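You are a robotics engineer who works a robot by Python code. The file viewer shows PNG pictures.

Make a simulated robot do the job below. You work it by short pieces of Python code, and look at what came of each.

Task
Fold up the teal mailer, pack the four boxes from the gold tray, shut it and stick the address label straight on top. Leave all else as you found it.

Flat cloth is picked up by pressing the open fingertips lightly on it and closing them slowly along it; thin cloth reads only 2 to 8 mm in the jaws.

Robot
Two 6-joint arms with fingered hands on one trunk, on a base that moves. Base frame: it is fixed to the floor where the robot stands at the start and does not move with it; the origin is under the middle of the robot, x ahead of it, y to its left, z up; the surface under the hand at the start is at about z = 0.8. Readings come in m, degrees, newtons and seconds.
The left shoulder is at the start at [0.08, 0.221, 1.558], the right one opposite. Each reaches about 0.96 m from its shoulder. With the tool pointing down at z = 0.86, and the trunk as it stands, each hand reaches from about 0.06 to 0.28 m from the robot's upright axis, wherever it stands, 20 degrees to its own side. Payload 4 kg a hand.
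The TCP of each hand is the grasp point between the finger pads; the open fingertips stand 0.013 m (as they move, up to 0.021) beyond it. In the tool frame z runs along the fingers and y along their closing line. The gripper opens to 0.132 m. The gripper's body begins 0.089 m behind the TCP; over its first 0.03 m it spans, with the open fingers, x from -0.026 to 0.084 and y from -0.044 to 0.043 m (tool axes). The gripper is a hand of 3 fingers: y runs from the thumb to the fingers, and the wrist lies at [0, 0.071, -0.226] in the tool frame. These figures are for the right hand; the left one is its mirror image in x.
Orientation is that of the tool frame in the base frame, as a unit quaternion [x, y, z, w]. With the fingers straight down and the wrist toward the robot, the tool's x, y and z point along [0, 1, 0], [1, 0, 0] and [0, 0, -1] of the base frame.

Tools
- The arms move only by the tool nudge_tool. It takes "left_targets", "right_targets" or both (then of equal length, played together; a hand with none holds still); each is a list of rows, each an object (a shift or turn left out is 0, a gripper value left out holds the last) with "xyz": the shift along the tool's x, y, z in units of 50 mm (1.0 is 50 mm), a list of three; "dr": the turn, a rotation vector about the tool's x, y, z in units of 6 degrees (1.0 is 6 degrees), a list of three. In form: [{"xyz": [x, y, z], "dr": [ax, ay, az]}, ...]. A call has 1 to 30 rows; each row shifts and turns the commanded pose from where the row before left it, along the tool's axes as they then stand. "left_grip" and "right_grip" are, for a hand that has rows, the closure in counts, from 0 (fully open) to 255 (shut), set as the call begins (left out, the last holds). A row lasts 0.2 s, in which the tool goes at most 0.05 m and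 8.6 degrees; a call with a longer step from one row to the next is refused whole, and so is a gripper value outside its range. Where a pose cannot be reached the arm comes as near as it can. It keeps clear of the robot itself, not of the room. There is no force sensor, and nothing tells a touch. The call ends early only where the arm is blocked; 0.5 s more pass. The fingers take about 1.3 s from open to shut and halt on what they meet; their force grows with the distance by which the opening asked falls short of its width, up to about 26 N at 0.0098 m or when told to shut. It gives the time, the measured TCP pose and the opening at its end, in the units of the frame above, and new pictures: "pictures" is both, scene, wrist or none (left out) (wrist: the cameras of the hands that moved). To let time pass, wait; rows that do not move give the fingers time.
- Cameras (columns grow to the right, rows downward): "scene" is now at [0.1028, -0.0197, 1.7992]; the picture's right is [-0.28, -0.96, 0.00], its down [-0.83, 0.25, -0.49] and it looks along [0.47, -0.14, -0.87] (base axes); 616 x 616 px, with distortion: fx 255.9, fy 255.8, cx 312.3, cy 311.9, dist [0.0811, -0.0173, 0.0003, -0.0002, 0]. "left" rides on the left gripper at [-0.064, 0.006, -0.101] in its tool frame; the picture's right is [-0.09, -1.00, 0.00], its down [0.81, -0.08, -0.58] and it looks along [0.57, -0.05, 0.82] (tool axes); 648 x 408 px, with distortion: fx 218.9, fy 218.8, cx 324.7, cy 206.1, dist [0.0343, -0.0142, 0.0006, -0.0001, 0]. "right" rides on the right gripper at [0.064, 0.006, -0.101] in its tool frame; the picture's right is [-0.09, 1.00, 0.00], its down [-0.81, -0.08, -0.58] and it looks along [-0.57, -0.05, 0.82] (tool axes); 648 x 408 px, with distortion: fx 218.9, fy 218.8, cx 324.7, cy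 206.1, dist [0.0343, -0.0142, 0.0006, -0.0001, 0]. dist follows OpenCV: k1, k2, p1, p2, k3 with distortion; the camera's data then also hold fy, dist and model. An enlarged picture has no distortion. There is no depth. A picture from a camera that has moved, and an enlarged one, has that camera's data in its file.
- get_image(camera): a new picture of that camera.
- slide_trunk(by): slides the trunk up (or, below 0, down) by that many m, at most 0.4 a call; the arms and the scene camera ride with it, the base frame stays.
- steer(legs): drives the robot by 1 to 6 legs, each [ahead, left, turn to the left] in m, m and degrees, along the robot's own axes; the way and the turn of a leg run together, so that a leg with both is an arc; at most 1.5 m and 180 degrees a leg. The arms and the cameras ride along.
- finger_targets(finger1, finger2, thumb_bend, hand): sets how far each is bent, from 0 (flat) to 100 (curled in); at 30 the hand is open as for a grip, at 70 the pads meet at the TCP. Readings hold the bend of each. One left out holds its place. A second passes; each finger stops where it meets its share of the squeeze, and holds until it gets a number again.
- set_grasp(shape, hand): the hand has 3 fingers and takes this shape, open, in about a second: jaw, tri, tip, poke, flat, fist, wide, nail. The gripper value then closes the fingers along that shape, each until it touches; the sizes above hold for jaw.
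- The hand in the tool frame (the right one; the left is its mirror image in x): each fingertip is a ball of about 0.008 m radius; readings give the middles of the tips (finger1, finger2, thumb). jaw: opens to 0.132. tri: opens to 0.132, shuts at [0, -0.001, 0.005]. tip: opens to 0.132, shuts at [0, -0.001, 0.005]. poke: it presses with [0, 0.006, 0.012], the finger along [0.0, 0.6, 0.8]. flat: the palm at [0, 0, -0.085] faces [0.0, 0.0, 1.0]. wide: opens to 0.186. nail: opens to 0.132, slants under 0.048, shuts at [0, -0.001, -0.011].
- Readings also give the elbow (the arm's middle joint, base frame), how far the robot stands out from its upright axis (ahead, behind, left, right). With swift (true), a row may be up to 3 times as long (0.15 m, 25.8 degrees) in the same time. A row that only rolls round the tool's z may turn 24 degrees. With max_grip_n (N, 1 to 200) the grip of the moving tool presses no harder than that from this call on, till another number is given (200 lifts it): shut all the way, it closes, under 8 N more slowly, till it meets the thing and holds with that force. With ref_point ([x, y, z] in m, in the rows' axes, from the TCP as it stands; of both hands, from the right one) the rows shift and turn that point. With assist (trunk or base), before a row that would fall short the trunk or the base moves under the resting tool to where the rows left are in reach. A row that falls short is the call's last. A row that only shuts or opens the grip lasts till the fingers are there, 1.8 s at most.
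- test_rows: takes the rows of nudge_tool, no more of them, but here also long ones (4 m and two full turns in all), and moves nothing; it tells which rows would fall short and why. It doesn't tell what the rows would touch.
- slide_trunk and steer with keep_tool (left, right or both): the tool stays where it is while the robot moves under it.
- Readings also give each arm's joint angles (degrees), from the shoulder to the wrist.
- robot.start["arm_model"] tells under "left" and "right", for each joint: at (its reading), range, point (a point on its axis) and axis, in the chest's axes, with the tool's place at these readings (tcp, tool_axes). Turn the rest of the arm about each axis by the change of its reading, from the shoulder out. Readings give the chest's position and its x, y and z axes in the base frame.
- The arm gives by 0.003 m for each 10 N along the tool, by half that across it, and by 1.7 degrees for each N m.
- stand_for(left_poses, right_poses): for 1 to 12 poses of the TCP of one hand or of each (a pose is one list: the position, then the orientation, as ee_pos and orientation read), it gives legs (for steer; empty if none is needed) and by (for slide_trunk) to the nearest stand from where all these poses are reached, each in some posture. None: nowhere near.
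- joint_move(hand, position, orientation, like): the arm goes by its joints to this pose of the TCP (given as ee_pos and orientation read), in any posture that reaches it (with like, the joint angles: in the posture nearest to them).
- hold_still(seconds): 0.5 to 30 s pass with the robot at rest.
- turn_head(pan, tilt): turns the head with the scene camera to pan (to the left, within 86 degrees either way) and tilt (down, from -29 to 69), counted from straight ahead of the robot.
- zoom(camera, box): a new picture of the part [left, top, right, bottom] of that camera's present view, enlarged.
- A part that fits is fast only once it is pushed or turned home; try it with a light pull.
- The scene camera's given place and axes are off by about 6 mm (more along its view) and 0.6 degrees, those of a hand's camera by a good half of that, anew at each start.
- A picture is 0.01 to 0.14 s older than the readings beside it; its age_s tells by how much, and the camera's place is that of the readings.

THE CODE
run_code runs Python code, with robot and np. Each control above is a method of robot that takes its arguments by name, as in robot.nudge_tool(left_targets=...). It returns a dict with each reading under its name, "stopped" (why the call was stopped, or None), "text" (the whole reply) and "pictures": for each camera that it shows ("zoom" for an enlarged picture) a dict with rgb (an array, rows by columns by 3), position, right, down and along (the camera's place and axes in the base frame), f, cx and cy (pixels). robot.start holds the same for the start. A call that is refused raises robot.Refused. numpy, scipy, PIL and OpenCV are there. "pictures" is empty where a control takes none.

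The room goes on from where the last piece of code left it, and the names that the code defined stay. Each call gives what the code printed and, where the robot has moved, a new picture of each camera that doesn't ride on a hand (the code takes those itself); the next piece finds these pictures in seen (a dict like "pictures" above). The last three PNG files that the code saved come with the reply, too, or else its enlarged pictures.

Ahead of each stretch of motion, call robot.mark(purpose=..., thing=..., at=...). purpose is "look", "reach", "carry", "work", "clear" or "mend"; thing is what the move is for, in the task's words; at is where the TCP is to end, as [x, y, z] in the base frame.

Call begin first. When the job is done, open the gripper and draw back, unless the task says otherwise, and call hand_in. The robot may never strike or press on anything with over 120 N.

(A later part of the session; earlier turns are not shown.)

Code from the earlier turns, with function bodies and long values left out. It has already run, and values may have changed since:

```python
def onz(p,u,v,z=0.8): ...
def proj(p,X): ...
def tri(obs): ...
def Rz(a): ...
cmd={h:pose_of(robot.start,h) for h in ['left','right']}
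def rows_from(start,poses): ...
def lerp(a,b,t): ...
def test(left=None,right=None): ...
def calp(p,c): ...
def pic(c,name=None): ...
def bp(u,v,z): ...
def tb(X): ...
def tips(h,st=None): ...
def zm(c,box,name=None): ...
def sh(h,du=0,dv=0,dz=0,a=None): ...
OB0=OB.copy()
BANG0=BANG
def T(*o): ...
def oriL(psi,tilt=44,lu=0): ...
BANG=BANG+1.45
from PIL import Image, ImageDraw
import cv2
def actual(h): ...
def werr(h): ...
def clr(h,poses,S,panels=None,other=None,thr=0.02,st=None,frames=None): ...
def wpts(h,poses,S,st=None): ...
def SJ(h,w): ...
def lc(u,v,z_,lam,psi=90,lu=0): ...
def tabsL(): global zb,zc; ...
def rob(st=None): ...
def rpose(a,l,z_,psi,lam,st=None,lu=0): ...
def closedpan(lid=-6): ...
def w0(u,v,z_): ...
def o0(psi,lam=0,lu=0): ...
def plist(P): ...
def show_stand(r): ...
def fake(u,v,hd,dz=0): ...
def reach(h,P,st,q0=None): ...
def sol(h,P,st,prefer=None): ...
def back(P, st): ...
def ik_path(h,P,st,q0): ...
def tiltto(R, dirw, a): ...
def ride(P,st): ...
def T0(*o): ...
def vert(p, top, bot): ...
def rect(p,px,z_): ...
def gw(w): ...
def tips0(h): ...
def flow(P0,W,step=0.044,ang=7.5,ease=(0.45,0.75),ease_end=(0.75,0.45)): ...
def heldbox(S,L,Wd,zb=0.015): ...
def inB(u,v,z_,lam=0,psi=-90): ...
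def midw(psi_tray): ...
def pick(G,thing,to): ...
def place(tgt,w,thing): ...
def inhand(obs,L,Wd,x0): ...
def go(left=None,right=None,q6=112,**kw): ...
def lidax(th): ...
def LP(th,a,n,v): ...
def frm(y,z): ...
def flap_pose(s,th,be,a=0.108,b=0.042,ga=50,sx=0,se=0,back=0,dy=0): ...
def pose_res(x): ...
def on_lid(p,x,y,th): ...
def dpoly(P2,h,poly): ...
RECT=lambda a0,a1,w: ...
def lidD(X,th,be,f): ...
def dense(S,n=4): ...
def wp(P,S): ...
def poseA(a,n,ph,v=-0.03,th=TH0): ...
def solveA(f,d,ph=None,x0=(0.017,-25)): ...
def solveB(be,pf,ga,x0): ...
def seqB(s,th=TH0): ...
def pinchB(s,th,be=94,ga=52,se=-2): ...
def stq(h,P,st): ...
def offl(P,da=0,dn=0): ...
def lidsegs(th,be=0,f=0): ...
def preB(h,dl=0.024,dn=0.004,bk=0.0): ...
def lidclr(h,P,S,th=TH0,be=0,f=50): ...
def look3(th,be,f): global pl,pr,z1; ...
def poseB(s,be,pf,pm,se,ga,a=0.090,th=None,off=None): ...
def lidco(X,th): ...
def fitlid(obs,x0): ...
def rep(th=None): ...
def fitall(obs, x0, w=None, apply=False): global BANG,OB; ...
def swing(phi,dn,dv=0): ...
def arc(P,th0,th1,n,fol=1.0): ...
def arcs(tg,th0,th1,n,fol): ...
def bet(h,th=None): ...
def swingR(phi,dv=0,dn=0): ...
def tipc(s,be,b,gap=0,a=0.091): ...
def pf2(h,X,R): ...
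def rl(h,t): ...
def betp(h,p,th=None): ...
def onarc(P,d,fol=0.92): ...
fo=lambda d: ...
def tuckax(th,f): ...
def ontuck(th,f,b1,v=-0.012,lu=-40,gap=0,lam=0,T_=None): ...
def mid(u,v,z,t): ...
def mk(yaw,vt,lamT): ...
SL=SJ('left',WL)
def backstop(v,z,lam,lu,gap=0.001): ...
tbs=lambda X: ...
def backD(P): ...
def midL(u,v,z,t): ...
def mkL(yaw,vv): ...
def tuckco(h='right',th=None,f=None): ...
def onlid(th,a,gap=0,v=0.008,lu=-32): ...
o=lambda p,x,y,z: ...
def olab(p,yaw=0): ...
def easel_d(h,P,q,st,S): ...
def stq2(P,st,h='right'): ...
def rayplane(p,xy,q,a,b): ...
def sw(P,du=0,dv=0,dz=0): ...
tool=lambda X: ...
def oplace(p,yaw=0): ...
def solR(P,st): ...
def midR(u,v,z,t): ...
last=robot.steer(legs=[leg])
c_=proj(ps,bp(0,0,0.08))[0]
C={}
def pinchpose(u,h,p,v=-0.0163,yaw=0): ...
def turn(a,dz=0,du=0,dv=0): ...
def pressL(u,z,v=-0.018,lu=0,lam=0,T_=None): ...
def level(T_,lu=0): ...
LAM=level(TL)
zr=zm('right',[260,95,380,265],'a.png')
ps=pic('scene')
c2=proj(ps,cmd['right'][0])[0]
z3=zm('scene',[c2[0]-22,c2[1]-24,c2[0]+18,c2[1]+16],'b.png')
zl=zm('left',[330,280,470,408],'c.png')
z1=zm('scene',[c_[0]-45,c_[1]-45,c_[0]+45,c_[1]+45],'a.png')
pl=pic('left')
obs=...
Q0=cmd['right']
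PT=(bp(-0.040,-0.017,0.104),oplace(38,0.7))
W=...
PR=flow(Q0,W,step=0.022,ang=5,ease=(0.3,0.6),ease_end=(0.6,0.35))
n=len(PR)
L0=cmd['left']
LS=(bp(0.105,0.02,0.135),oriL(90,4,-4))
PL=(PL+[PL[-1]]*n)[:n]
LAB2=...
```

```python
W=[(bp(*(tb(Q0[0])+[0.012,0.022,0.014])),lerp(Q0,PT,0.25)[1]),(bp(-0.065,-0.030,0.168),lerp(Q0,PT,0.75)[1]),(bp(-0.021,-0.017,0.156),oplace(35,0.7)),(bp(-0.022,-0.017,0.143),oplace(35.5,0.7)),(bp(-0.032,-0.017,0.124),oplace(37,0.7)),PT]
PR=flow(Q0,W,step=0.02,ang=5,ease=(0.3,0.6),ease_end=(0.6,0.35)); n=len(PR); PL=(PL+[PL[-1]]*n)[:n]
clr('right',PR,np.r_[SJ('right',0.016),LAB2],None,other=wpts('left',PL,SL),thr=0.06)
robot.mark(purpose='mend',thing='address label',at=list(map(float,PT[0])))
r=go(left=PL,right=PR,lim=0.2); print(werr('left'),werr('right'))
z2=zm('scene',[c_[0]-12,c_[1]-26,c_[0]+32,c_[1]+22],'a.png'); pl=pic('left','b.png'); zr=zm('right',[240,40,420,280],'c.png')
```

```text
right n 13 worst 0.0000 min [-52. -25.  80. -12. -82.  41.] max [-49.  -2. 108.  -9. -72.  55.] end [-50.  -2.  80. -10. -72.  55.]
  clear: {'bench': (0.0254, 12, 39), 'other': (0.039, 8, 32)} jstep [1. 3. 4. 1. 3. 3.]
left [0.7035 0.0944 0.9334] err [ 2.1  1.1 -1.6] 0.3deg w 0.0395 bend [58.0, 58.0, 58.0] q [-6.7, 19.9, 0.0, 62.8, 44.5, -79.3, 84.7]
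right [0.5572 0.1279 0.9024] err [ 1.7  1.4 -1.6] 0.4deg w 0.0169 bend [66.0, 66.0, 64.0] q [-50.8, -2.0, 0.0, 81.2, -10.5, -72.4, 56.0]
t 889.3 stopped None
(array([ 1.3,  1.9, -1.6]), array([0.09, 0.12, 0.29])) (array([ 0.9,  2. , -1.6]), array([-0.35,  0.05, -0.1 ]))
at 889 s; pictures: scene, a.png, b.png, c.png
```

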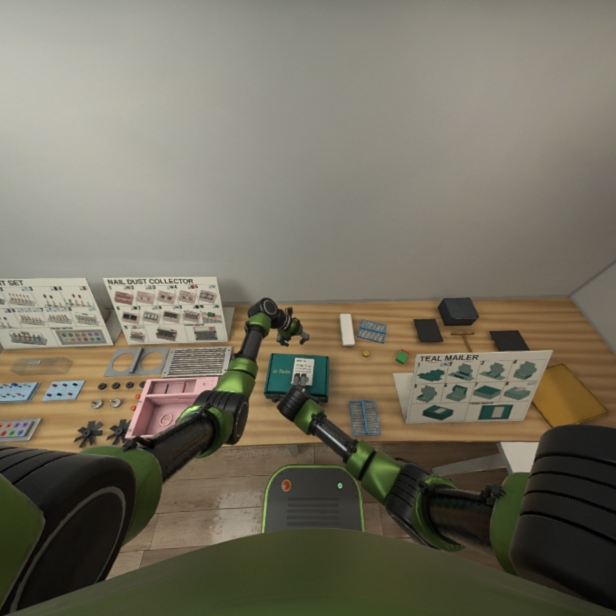

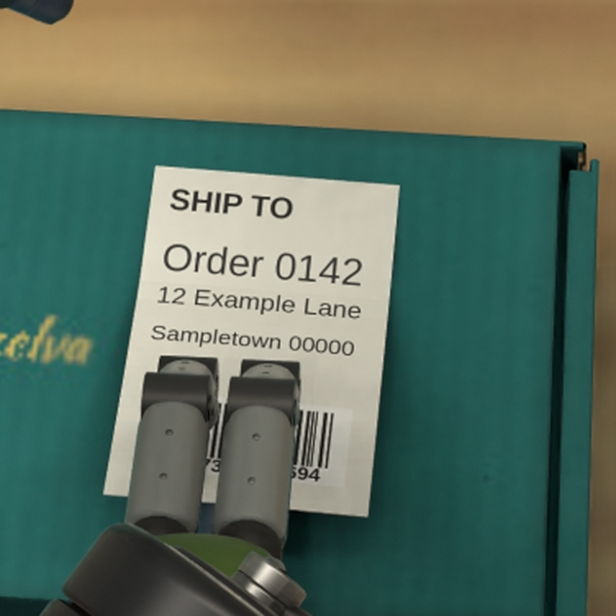

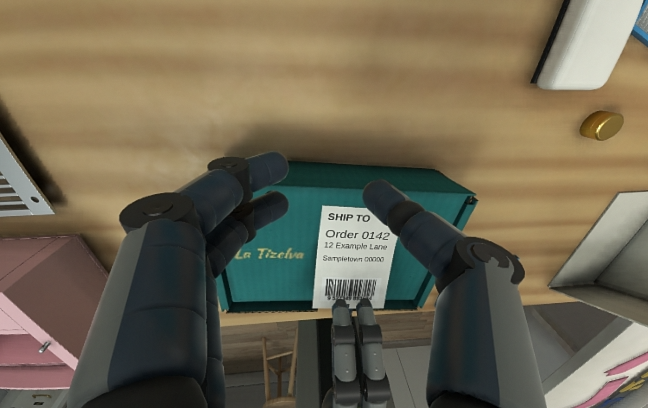

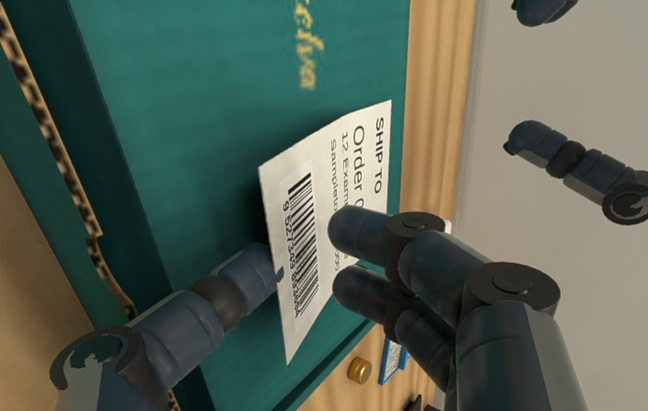

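```python
def labfit(p,FL,FR,h1,h2,z=0.0748):
    a,b=tb(onz(p,*FL,0.8+z)),tb(onz(p,*FR,0.8+z)); c,d=tb(onz(p,*h1,0.8745)),tb(onz(p,*h2,0.8745))
    sk=lambda a,b:np.degrees(np.arctan2(b[0]-a[0],a[1]-b[1]))
    print('far',a.round(4),b.round(4),'centre',((a+b)/2).round(4),'skew',sk(a,b).round(2),'hinge',c.round(4),d.round(4),sk(c,d).round(2))
labfit(z2,(155,165),(399,185),(0,109),(584,143))
P,R=actual('right')
for nm,ob in dict(FL=[(z2,155,165),(zr,391,99)],NL=[(z2,104,495),(zr,259,167)],NR=[(z2,368,517),(zr,286,365)]).items():
    X,e=tri(ob); C[nm]=X; print(nm,tb(X).round(4),'tool',tool(X),np.round(e,4))
print(tips('right').round(4)); z4=zm('right',[270,160,340,230],'a.png'); zl=zm('left',[300,190,420,330],'b.png')
```

```text
far [0.0654 0.0175 0.0748] [ 0.063  -0.0586  0.0748] centre [ 0.0642 -0.0205  0.0748] skew -1.77 hinge [0.0817 0.068  0.0745] [ 0.0806 -0.1154  0.0745] -0.34
FL [0.0649 0.017  0.0753] tool [0.031  0.0432 0.0988] [0.0005 0.0005]
NL [-0.0474  0.0198  0.0959] tool [ 0.0349 -0.0098 -0.0023] [0.0004 0.0004]
NR [-0.0496 -0.0559  0.0957] tool [-0.0408 -0.0122 -0.0043] [0.0006 0.0006]
[[-0.0262 -0.0026  0.1115]
 [-0.0249 -0.0275  0.1119]
 [-0.0467 -0.0153  0.0851]]
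at 889 s; pictures: a.png, b.png
```

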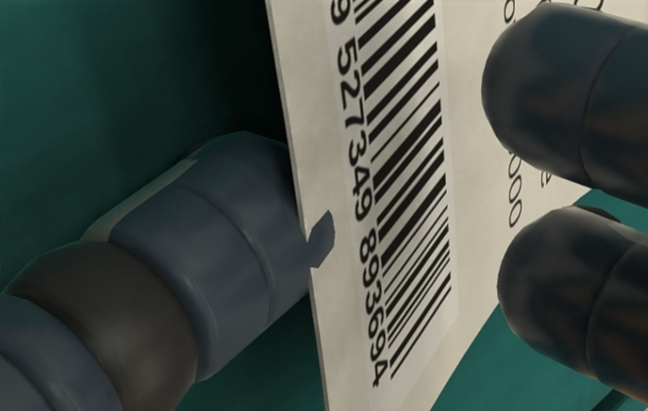

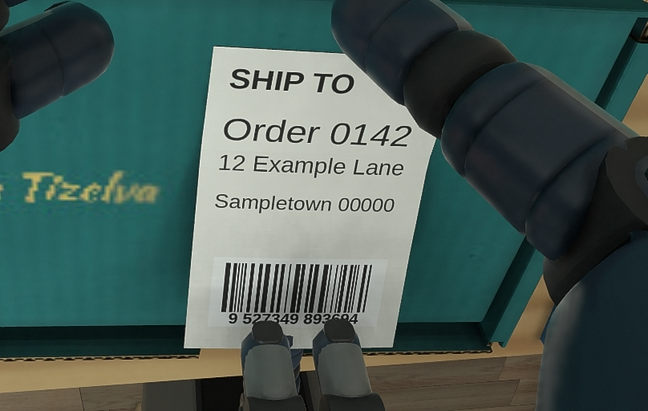

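```python
VL=-0.0215
R1=sh('right',0.0005,-0.0028,0)
Pa=pressL(0.040,0.088,VL,lam=LAM); Pb=pressL(0.040,0.0745,VL,lam=LAM)
L0=cmd['left']; PL=flow(L0,[(lerp(L0,Pa,0.7)[0]+np.array([0,0,0.008]),lerp(L0,Pa,0.8)[1]),Pa],step=0.03,ease_end=(0.7,0.45))+[lerp(Pa,Pb,t) for t in (0.55,0.85,1,1)]
PR=[lerp(cmd['right'],R1,min(1,(i+1)/2)) for i in range(len(PL))]
robot.mark(purpose='work',thing='address label',at=list(map(float,Pb[0])))
r=go(left=PL,right=PR,lim=0.2); print(werr('left'),tips('left').round(4))
z2=zm('scene',[c_[0]-12,c_[1]-26,c_[0]+32,c_[1]+22],'a.png'); pl=pic('left','b.png'); zr=zm('right',[240,40,420,280],'c.png')
```

```text
left [0.6269 0.0873 0.8902] err [1.8 1.1 3.1] 0.6deg w 0.0406 bend [58.0, 58.0, 58.0] q [-14.5, 14.4, 0.0, 64.1, 40.5, -73.8, 91.0]
right [0.5553 0.1244 0.9032] err [ 0.6  0.6 -0.8] 0.5deg w 0.0165 bend [66.0, 66.0, 64.0] q [-50.4, -2.3, 0.0, 81.4, -10.4, -72.2, 55.6]
t 891.6 stopped None
(array([1.1, 1.8, 3.1]), array([-0.54, -0.11, -0.05])) [[ 0.0537  0.0087  0.0851]
 [ 0.0294  0.0085  0.0854]
 [ 0.041  -0.0471  0.086 ]]
at 892 s; pictures: scene, a.png, b.png, c.png
```

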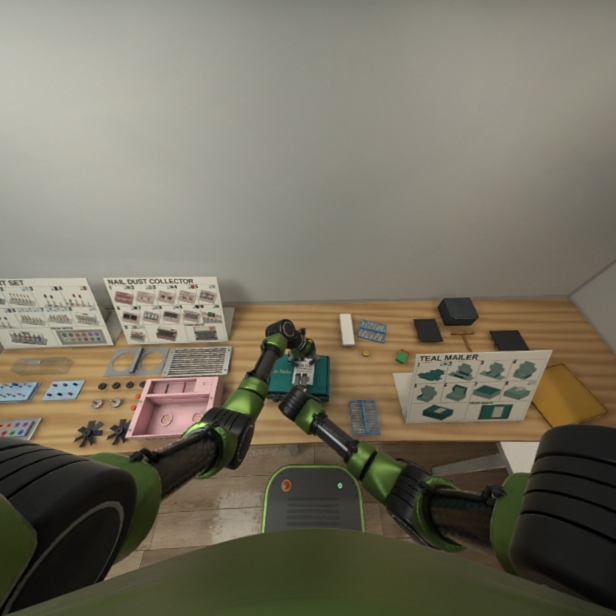

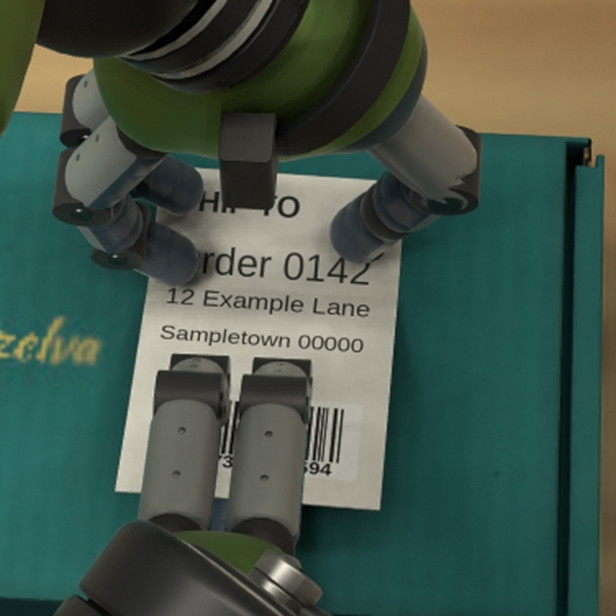

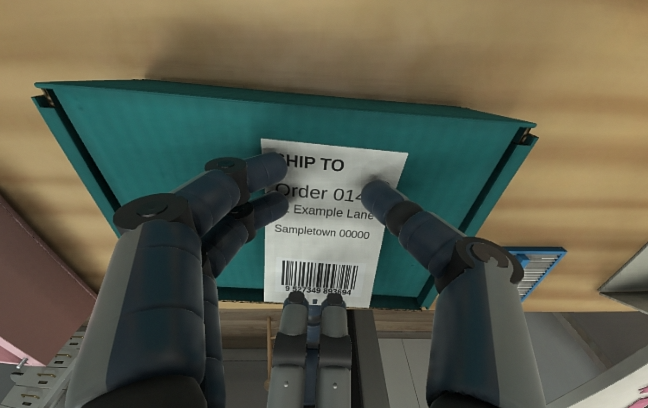

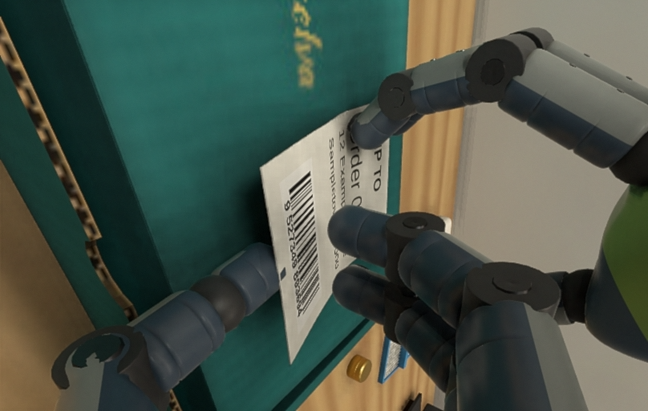

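```python
zA=zm('right',[300,80,400,160],'a.png')
Pc=pressL(0.024,0.090,VL,lam=LAM)
PL=[pressL(0.039,0.082,VL,lam=LAM),pressL(0.032,0.089,VL,lam=LAM),Pc]
clr('left',PL,SL,None,other=wpts('right',[cmd['right']],SJ('right',0.016))[0],thr=0.06)
r=go(left=PL); print(werr('left'))
zB=zm('right',[300,80,400,160],'b.png'); z2=zm('scene',[c_[0]-12,c_[1]-26,c_[0]+32,c_[1]+22],'c.png')
```

```text
left n 3 worst 0.0000 min [-15.  12.  64.  39. -76.  92.] max [-15.  15.  70.  40. -74.  94.] end [-15.  12.  70.  39. -76.  94.]
  clear: {'other': (0.0149, 2, 38)} jstep [0. 2. 3. 0. 1. 1.]
left [0.6125 0.0951 0.9012] err [ 1.6  1.6 -1.4] 0.2deg w 0.0386 bend [58.0, 58.0, 58.0] q [-15.1, 10.8, 0.0, 71.1, 39.5, -76.2, 94.0]
right [0.5553 0.1244 0.9032] err [ 0.6  0.6 -0.8] 0.4deg w 0.0133 bend [66.0, 66.0, 66.0] q [-50.4, -2.4, 0.0, 81.6, -10.4, -72.4, 55.6]
t 892.9 stopped None
(array([ 0.7,  2.2, -1.4]), array([-0.21, -0.04,  0.07]))
at 893 s; pictures: scene, a.png, b.png, c.png
```

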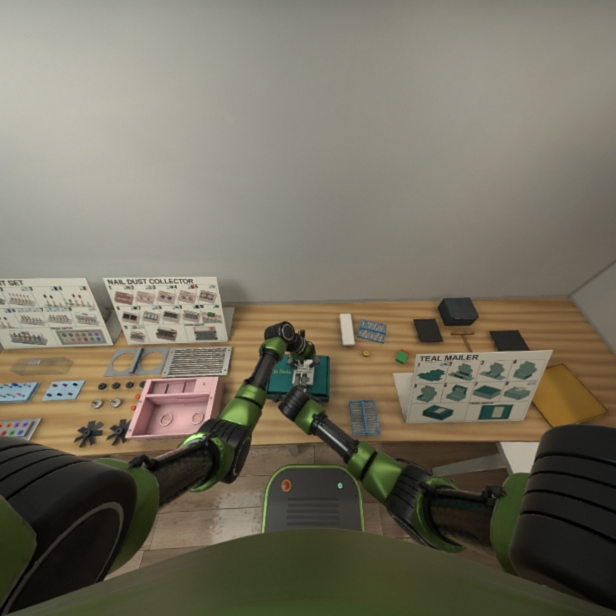

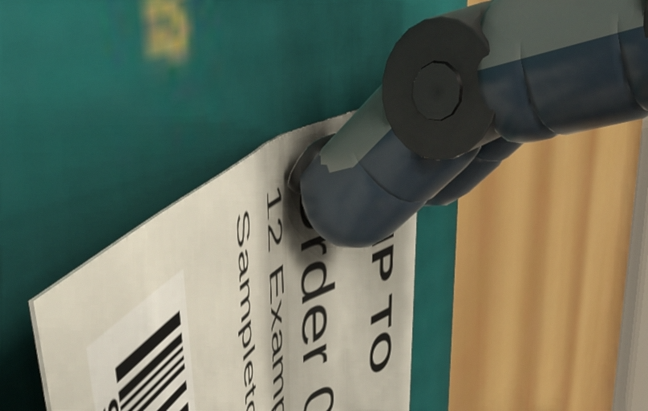

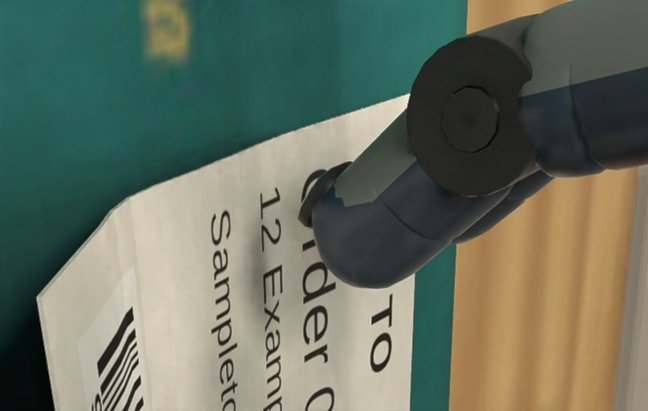

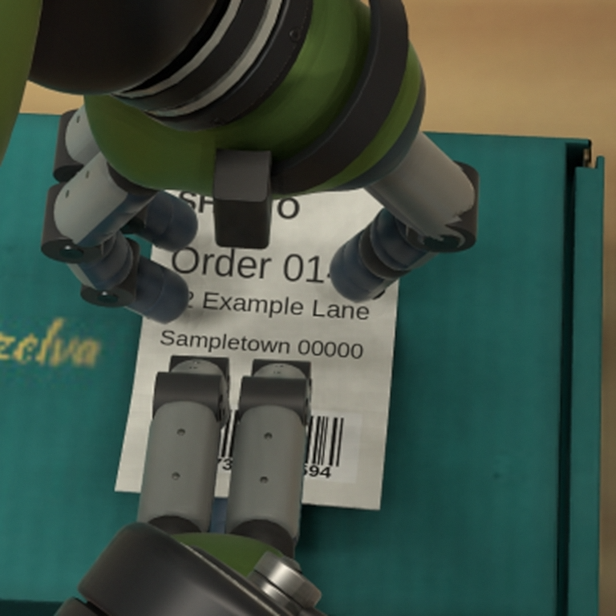

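```python
Pd=pressL(0.024,0.0735,VL,lam=LAM)
PL=[lerp(Pc,Pd,t) for t in (0.45,0.8,1,1,1,1,1,1)]
PR=[sh('right',du,0,0) for du in (0,0,0,-0.001,-0.003,-0.0055,-0.008,-0.009)]
r=go(left=PL,right=PR); print(werr('left'),werr('right'),last['right_fingertips'])
zB=zm('right',[240,40,420,280],'b.png'); z2=zm('scene',[c_[0]-12,c_[1]-26,c_[0]+32,c_[1]+22],'c.png'); pl=pic('left','a.png')
```

```text
left [0.6133 0.0938 0.889 ] err [2.4 0.3 2.9] 0.6deg w 0.0364 bend [60.0, 60.0, 59.0] q [-14.9, 11.7, 0.0, 67.6, 40.3, -74.2, 91.9]
right [0.5462 0.129  0.9026] err [-0.5  1.1 -1.4] 0.4deg w 0.0136 bend [66.0, 66.0, 66.0] q [-51.6, -3.2, 0.0, 82.3, -10.6, -72.4, 56.8]
t 895.9 stopped None
(array([2. , 1.4, 2.9]), array([-0.52, -0.23,  0.07])) (array([-0.9,  0.8, -1.4]), array([-0.34, -0.14, -0.03])) [[0.0122, 0.0153, 0.0046], [-0.0127, 0.0161, 0.0053], [0.0002, -0.0165, 0.0043]]
at 896 s; pictures: scene, b.png, c.png, a.png
```

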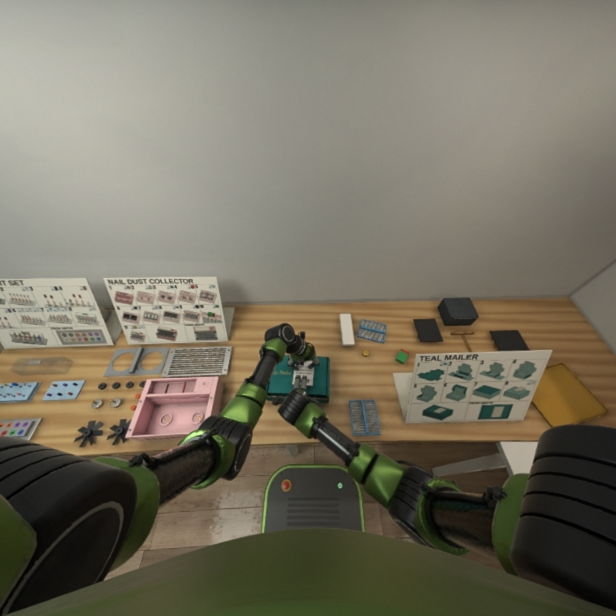

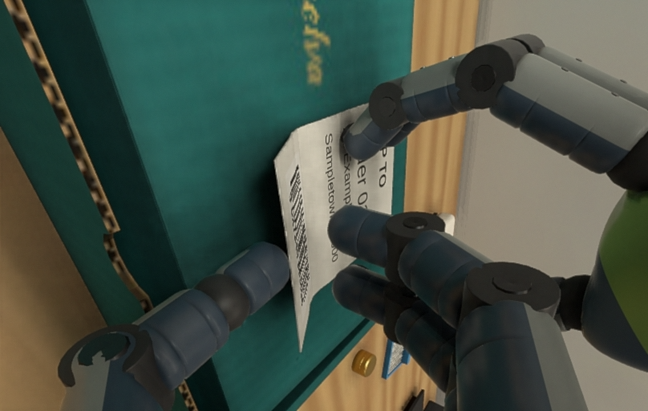

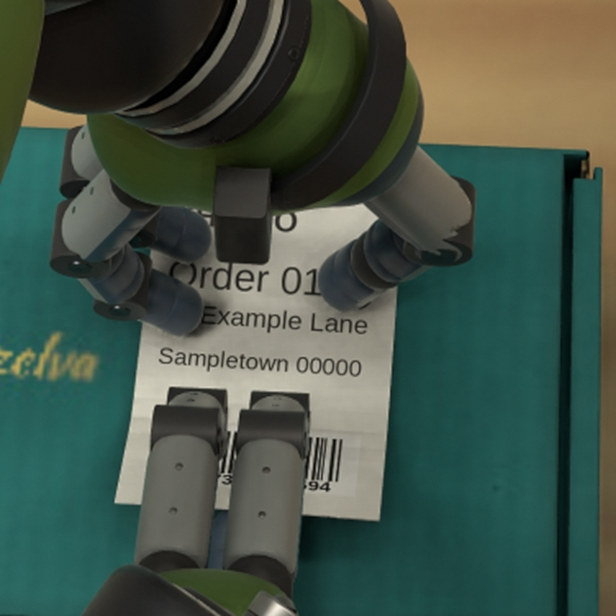

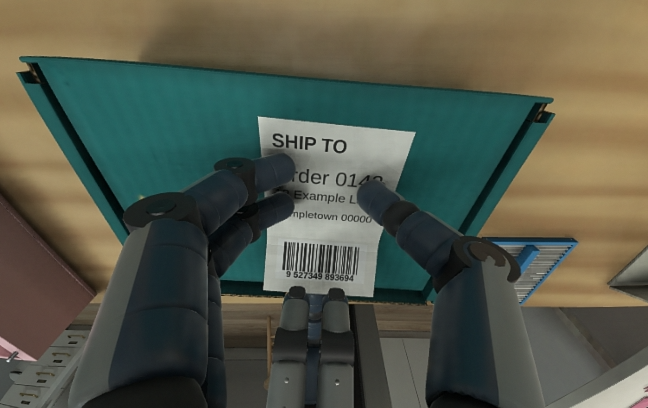

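```python
PR=[sh('right',du,0,dz) for du,dz in ((-0.003,0),(-0.008,0.001),(-0.015,0.003),(-0.023,0.008),(-0.028,0.012))]
robot.mark(purpose='clear',thing='address label',at=list(map(float,PR[-1][0])))
r=go(right=PR); print(werr('left'),werr('right'))
zB=zm('right',[240,40,420,280],'b.png'); z2=zm('scene',[c_[0]-12,c_[1]-26,c_[0]+32,c_[1]+22],'c.png'); pl=pic('left','a.png')
```

```text
left [0.6135 0.0941 0.8892] err [2.6 0.6 3.1] 0.6deg w 0.0368 bend [60.0, 59.0, 59.0] q [-14.9, 11.7, 0.0, 67.6, 40.3, -74.2, 91.9]
right [0.5209 0.1401 0.9162] err [-0.9 -0.6  0.2] 0.4deg w 0.0139 bend [66.0, 66.0, 66.0] q [-55.5, -6.0, 0.0, 87.3, -10.9, -75.3, 60.3]
t 897.3 stopped None
(array([2.1, 1.7, 3.1]), array([-0.52, -0.23,  0.07])) (array([-0.5, -0.9,  0.2]), array([-0.34, -0.14, -0.03]))
at 897 s; pictures: scene, b.png, c.png, a.png
```

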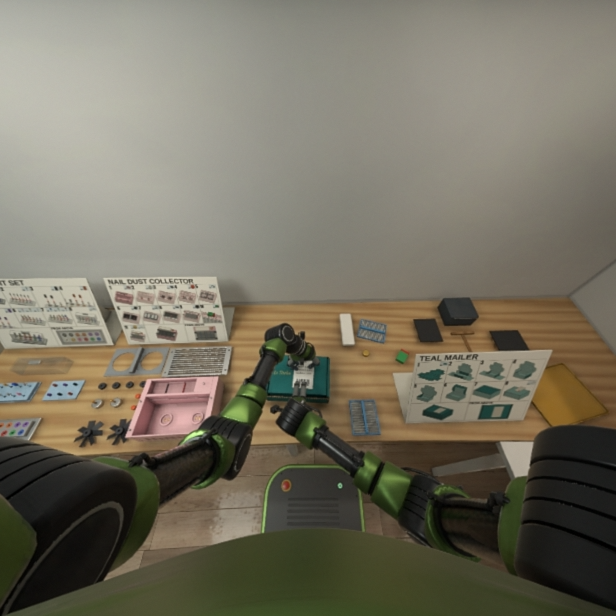

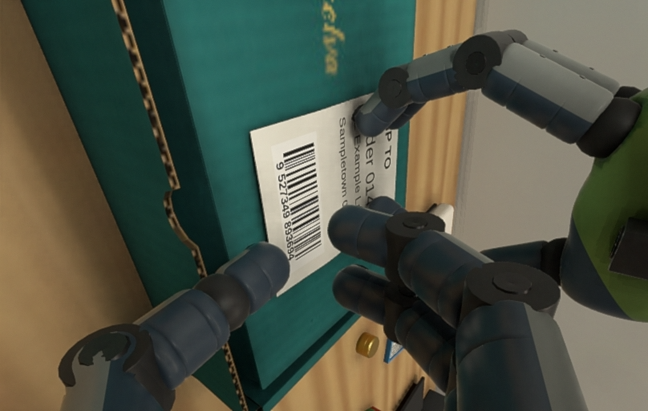

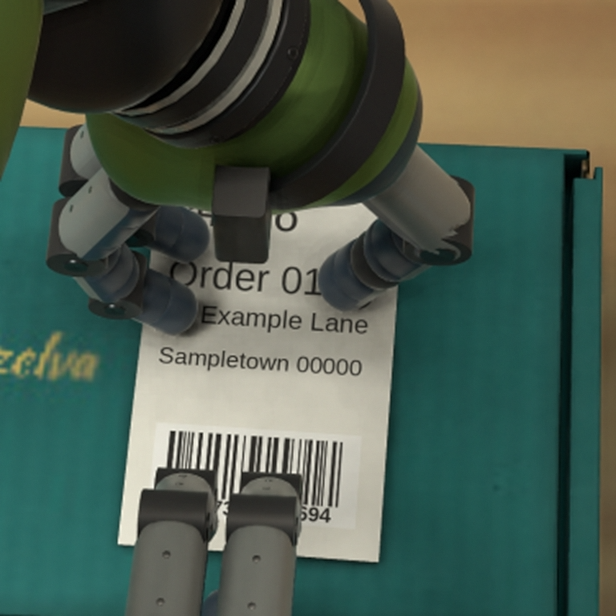

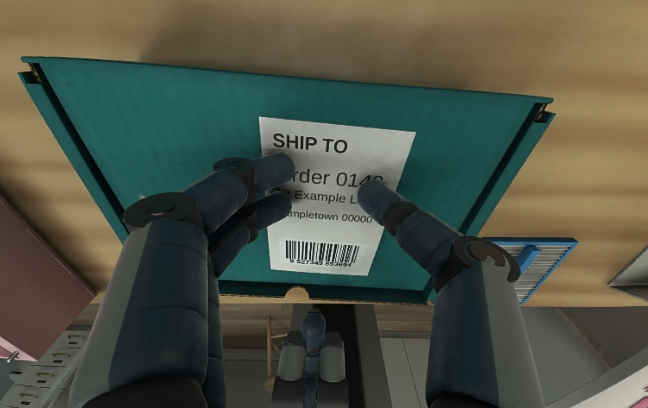

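```python
labfit(pl,(259,116),(415,132),(19,57),(553,98)); a,b=tb(onz(pl,270,269,0.8725)),tb(onz(pl,368,275,0.8725)); print('near',a.round(4),b.round(4))
print('scene near',tb(onz(z2,118,545,0.8725)).round(4),tb(onz(z2,378,563,0.8725)).round(4))
zc=lambda u:0.0735-0.04*(0.024-u)
def dabs(us,u0,T_=None,lam=None,v=None):
    lam=LAM if lam is None else lam; v=VL if v is None else v; out=[]
    for u in us:
        out+=[pressL(u0+0.15*(u-u0),zc(u0)+0.011,v,lam=lam,T_=T_),pressL(u-0.05*(u-u0),zc(u)+0.011,v,lam=lam,T_=T_),pressL(u,zc(u),v,lam=lam,T_=T_),pressL(u,zc(u),v,lam=lam,T_=T_),pressL(u,zc(u),v,lam=lam,T_=T_)]; u0=u
    return out
Q0=cmd['right']; RE=(bp(-0.15,-0.20,0.21),oplace(45,15))
PR=flow(Q0,[(bp(-0.105,-0.06,0.145),lerp(Q0,RE,0.3)[1]),RE],step=0.04)
PL=[cmd['left']]*2+dabs([-0.005,-0.032],0.024); n=len(PL); PRx=(PR+[PR[-1]]*n)[:n]
clr('left',PL,SL,None,other=wpts('right',PRx,SJ('right',0.014)),thr=0.06); clr('right',PR,SJ('right',0.132),None,thr=0.08); test(left=PL,right=PRx); print(len(PR),n)
```

```text
far [0.0592 0.0145 0.0748] [ 0.0583 -0.0614  0.0748] centre [ 0.0588 -0.0235  0.0748] skew -0.7 hinge [0.0746 0.1132 0.0745] [ 0.0779 -0.1176  0.0745] 0.82
near [-0.0564  0.0166  0.0725] [-0.0564 -0.0615  0.0725]
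scene near [-0.0545  0.0167  0.0725] [-0.0554 -0.0592  0.0725]
left n 12 worst 0.0000 min [-17.   3.  66.  39. -76.  92.] max [-15.  13.  79.  40. -74.  96.] end [-17.   3.  77.  39. -74.  94.]
  clear: {'other': (0.0223, 0, 39)} jstep [1. 4. 5. 0. 2. 2.]
right n 8 worst 0.0000 min [-55. -36.  91. -10. -86.  15.] max [-27.  -8. 127.  -1. -77.  58.] end [-27. -36. 127.  -1. -86.  15.]
  clear: {'bench': (0.0549, 0, 18)} jstep [7. 5. 8. 1. 2. 9.]
every row is in reach
left fingertips at the last pose, as now bent (base frame): [[0.585, 0.138, 0.878], [0.564, 0.15, 0.878], [0.551, 0.098, 0.88]]
right fingertips at the last pose, as now bent (base frame): [[0.391, 0.024, 1.017], [0.386, 0.0, 1.017], [0.366, 0.017, 0.995]]
8 12
at 897 s; pictures: scene
```

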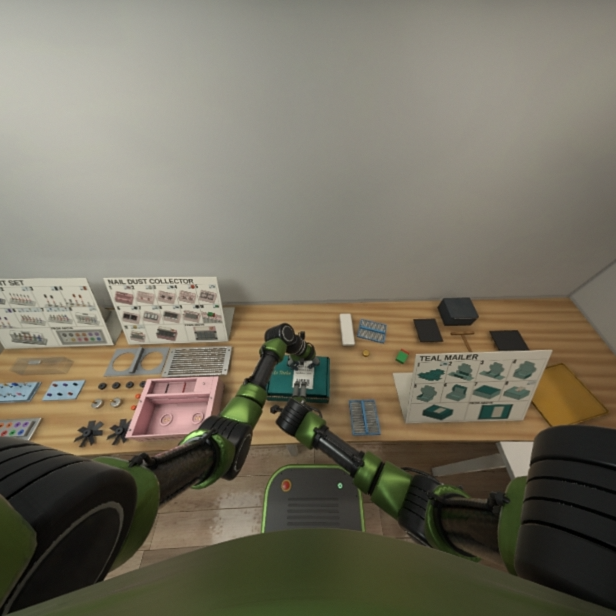

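```python
VL=-0.0235
PL=[cmd['left']]*2+dabs([-0.008,-0.037],0.024); PRx=(PR+[PR[-1]]*len(PL))[:len(PL)]
robot.mark(purpose='work',thing='address label',at=list(map(float,PL[-1][0])))
r=go(left=PL,right=PRx,lim=0.3); print(werr('left'),tips('left').round(4))
z2=zm('scene',[c_[0]-45,c_[1]-45,c_[0]+45,c_[1]+45],'a.png'); pl=pic('left','b.png'); pr=pic('right','c.png')
```

```text
left [0.5567 0.1195 0.8872] err [ 1.  -0.   3.6] 0.6deg w 0.0399 bend [58.0, 58.0, 58.0] q [-17.0, 1.8, 0.0, 79.6, 39.8, -74.3, 94.9]
right [0.3752 0.0149 1.0091] err [ 1.   1.1 -0.9] 0.3deg w 0.0139 bend [66.0, 66.0, 66.0] q [-27.7, -36.8, 0.0, 127.4, -1.4, -85.8, 15.9]
t 900.7 stopped None
(array([0.9, 0.4, 3.6]), array([-0.49, -0.34,  0.06])) [[-0.0239  0.006   0.0825]
 [-0.0481  0.0053  0.0824]
 [-0.0357 -0.0512  0.0833]]
at 901 s; pictures: scene, a.png, b.png, c.png
```

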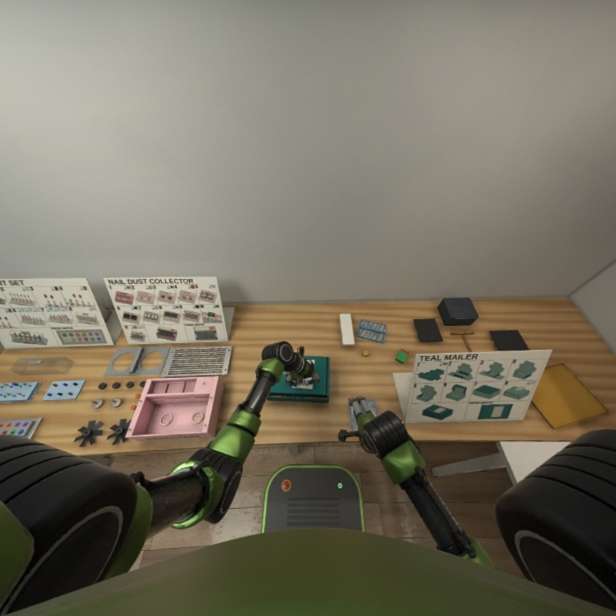

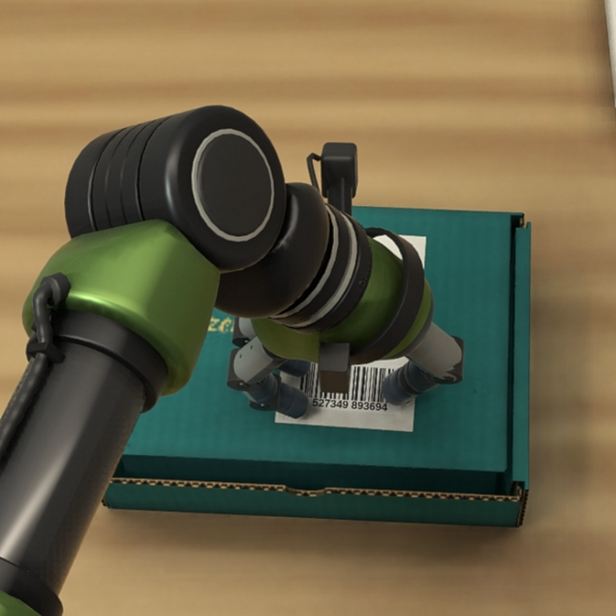

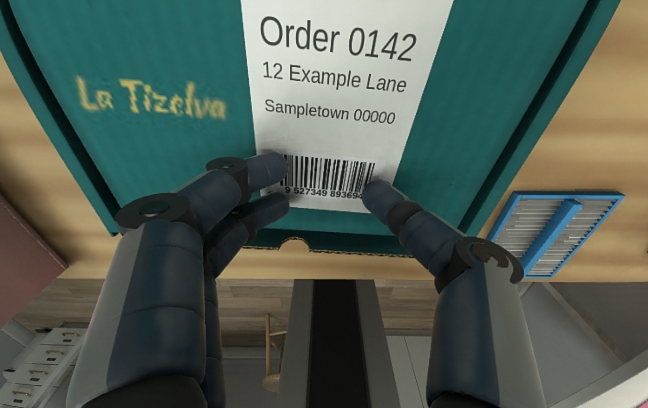

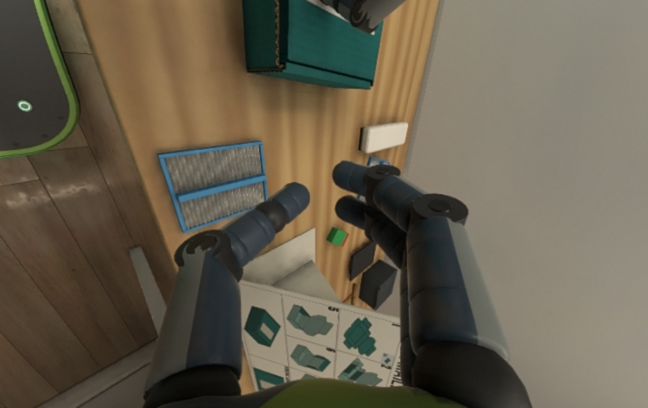

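```python
TC=np.array([[-0.012,0.011,0.005],[0.012,0.011,0.005],[0,-0.012,0.004]])
PL=dabs([-0.036,0.002,0.041],-0.037,T_=TC,lam=-1.5)
PL=PL[:1]+PL
robot.mark(purpose='work',thing='address label',at=list(map(float,PL[-1][0])))
r=go(left=PL,right=[cmd['right']]*len(PL),left_grip=gw(0.007),right_grip=0,max_grip_n=200); print(werr('left'),tips('left').round(4))
z2=zm('scene',[c_[0]-45,c_[1]-45,c_[0]+45,c_[1]+45],'a.png'); pl=pic('left','b.png')
```

```text
left [0.6263 0.0865 0.8898] err [1.5 2.4 2.9] 0.2deg w 0.0072 bend [68.0, 68.0, 67.0] q [-15.1, 14.8, 0.0, 63.6, 39.5, -73.7, 91.9]
right [0.375  0.0147 1.0091] err [ 0.8  0.9 -0.9] 0.3deg w 0.1311 bend [30.0, 30.0, 30.0] q [-27.7, -36.8, 0.0, 127.4, -1.4, -85.7, 15.9]
t 904.2 stopped None
(array([0.2, 2.8, 2.9]), array([-0.11,  0.1 ,  0.07])) [[ 0.0534 -0.0078  0.0848]
 [ 0.0294 -0.01    0.0859]
 [ 0.0422 -0.0322  0.0856]]
at 904 s; pictures: scene, a.png, b.png
```

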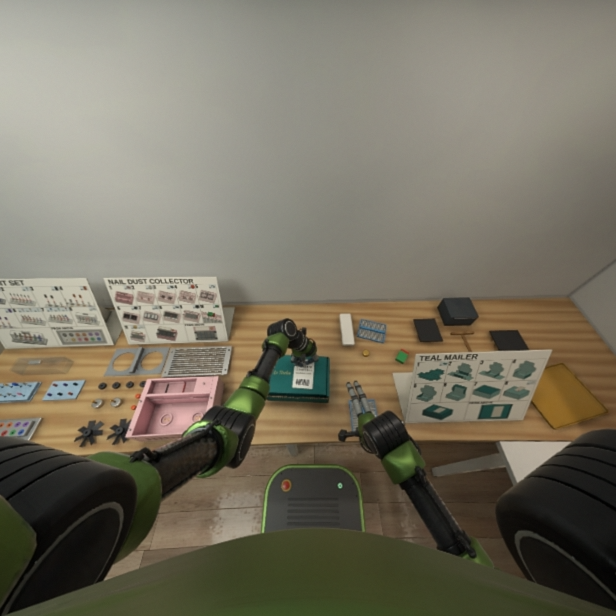

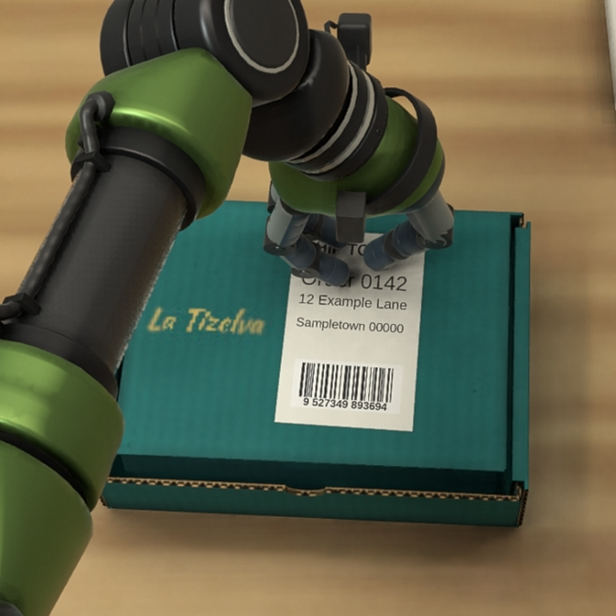

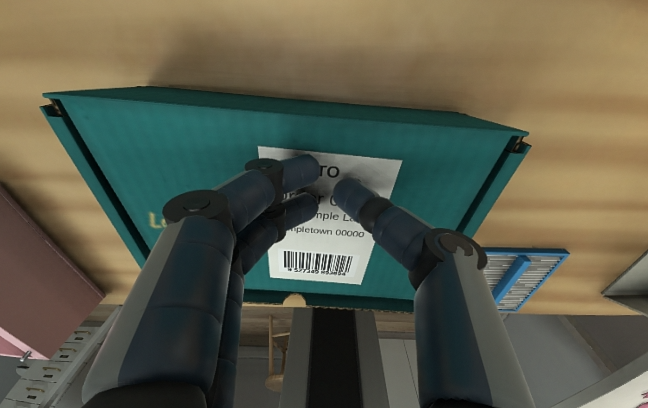

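```python
L0=cmd['left']; LE=(bp(-0.035,0.165,0.235),oriL(90,0,-18))
PL=flow(L0,[sh('left',0,0.002,0.035),(bp(0.02,0.06,0.19),lerp(L0,LE,0.5)[1]),LE],step=0.042,ease=(0.5,0.8))
clr('left',PL,SJ('left',0.132),None,other=wpts('right',[cmd['right']],SJ('right',0.132))[0],thr=0.06)
t_=robot.test_rows(left_targets=rows_from(cmd['left'],PL))['text']; print(t_[:200]); assert 'every row is in reach' in t_
robot.mark(purpose='clear',thing='teal mailer',at=list(map(float,LE[0])))
r=go(left=PL,left_grip=0,lim=0.3)
z2=zm('scene',[c_[0]-45,c_[1]-45,c_[0]+45,c_[1]+45],'a.png'); pl=pic('left','b.png'); zr=zm('right',[200,0,420,120],'c.png')
```

```text
left n 9 worst 0.0000 min [-15.  -8.  66.  38. -99.  75.] max [ 14.  15. 113.  44. -76.  96.] end [ 14.  -8. 113.  44. -99.  75.]
  clear: {} jstep [5. 4. 9. 1. 4. 4.]
every row is in reach
left fingertips at the last pose, as now bent (base frame): [[0.661, 0.293, 1.033], [0.641, 0.303, 1.025], [0.64, 0.277, 1.03]]
left [0.644  0.2885 1.0352] err [1.  2.3 0.2] 0.1deg w 0.1309 bend [30.0, 30.0, 31.0] q [15.0, -8.9, 0.0, 113.7, 44.0, -99.4, 74.8]
right [0.3742 0.0147 1.0108] err [0.  0.9 0.8] 0.3deg w 0.1311 bend [30.0, 30.0, 30.0] q [-27.7, -36.8, 0.0, 127.5, -1.4, -85.9, 15.9]
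t 906.7 stopped None
at 907 s; pictures: scene, a.png, b.png, c.png
```

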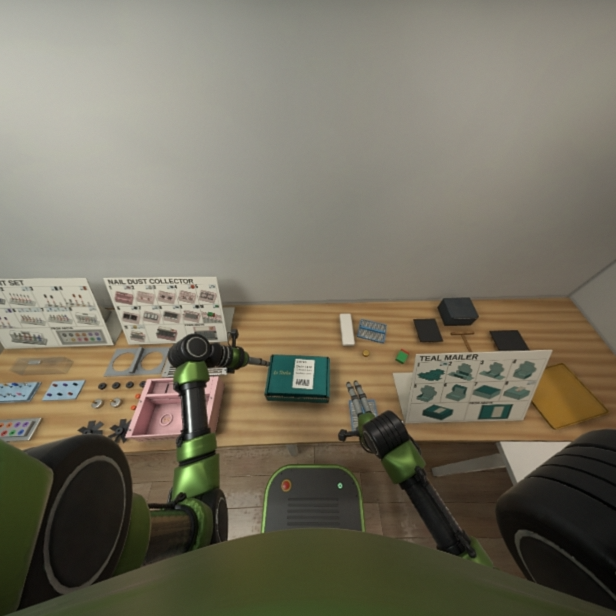

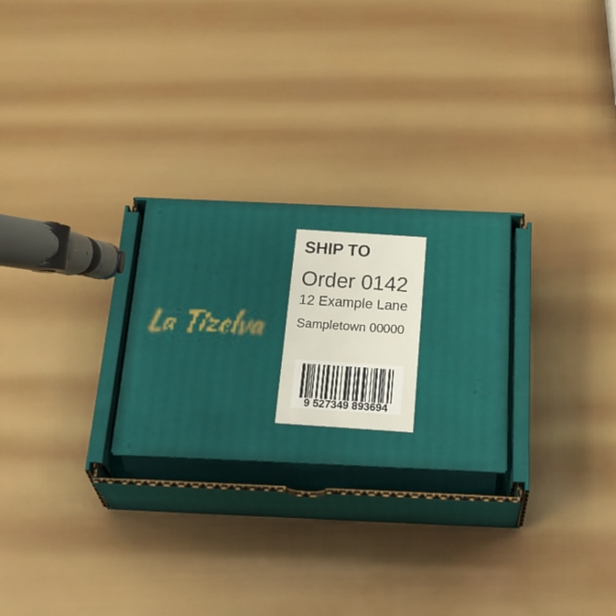

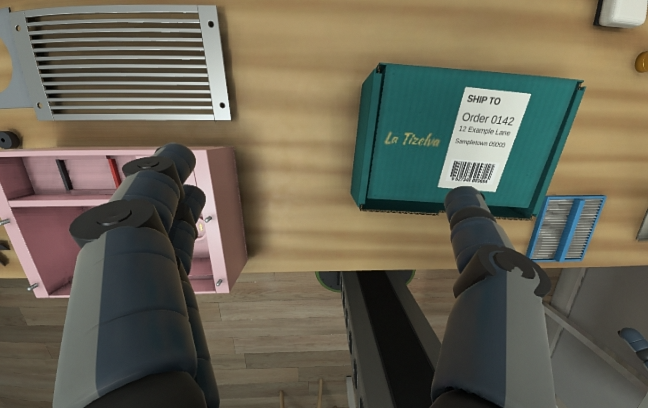

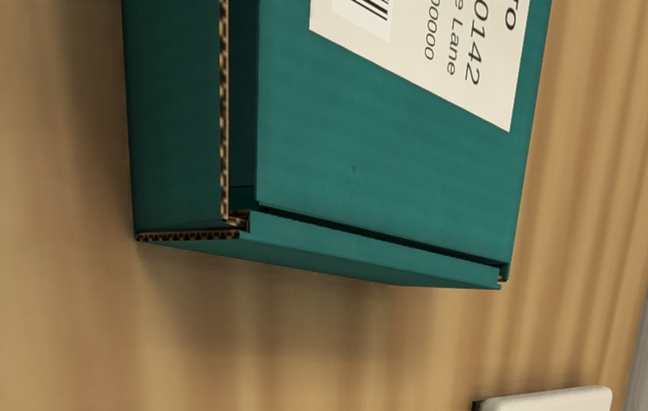

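```python
q=lambda xy,z:tb(onz(z2,*xy,0.8+z))
H1,H2,F1,F2=q((134,198),0.0745),q((524,214),0.0745),q((111,453),0.071),q((506,472),0.071)
Lc=[q((297,229),0.0745),q((427,237),0.0745),q((413,432),0.0722),q((275,422),0.0722)]
ang=lambda a,b:np.degrees(np.arctan2(b[0]-a[0],a[1]-b[1])); ang2=lambda a,b:np.degrees(np.arctan2(b[1]-a[1],b[0]-a[0]))
print('lid edges',ang(H1,H2).round(2),ang(F1,F2).round(2),'label edges',ang(Lc[0],Lc[1]).round(2),ang(Lc[3],Lc[2]).round(2),ang2(Lc[3],Lc[0]).round(2),ang2(Lc[2],Lc[1]).round(2))
print('label centre - lid centre',(np.mean(Lc,0)-np.mean([H1,H2,F1,F2],0)).round(4))
print('lid front right',T((z2,506,472),(zr,258,203)),'label NR',T((z2,413,432),(zr,309,30)),'label FR',T((z2,427,237),(zr,510,131)),'front wall',T((z2,519,497),(zr,226,219)))
s0=calp(robot.start['pictures']['scene'],'scene'); s1=pic('scene')
def top(p,z=0.01):
    us,vs=np.meshgrid(np.linspace(0.39,-0.26,330),np.linspace(1.1,-1.25,1190),indexing='ij'); X=np.c_[us.ravel(),vs.ravel(),np.full(us.size,z)]@Rz(BANG0).T+OB0
    xy=proj(p,X).reshape(*us.shape,2).astype(np.float32); return cv2.remap(p['rgb'],xy[...,0],xy[...,1],cv2.INTER_CUBIC)
Image.fromarray(np.vstack([top(s0),top(s1)])).save('a.png')
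```

```text
lid edges 0.72 0.55 label edges -0.52 -0.89 -0.68 -0.79
label centre - lid centre [ 0.0021 -0.0196  0.0006]
lid front right (array([-0.0727, -0.1113,  0.0679]), 0.0004) label NR (array([-0.0544, -0.0592,  0.0694]), 0.0001) label FR (array([ 0.059 , -0.0608,  0.0751]), 0.0002) front wall (array([-0.0858, -0.1185,  0.068 ]), 0.0002)
at 907 s; pictures: a.png
```

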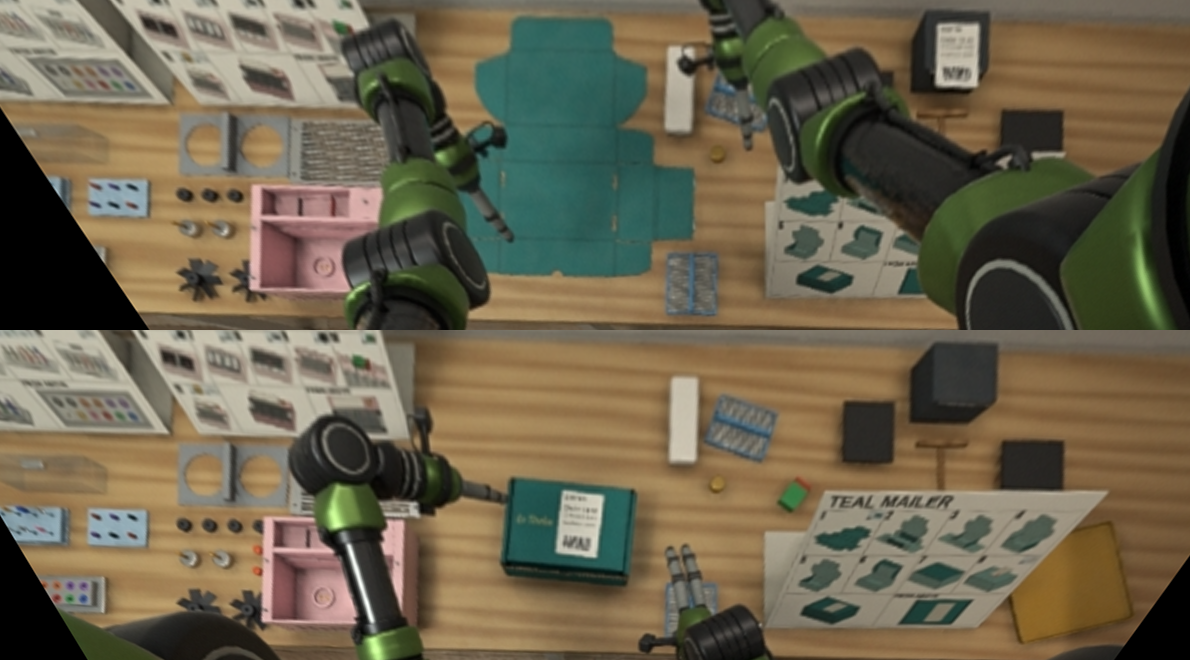

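Request:
hand_in()

```text
Handed in.
```

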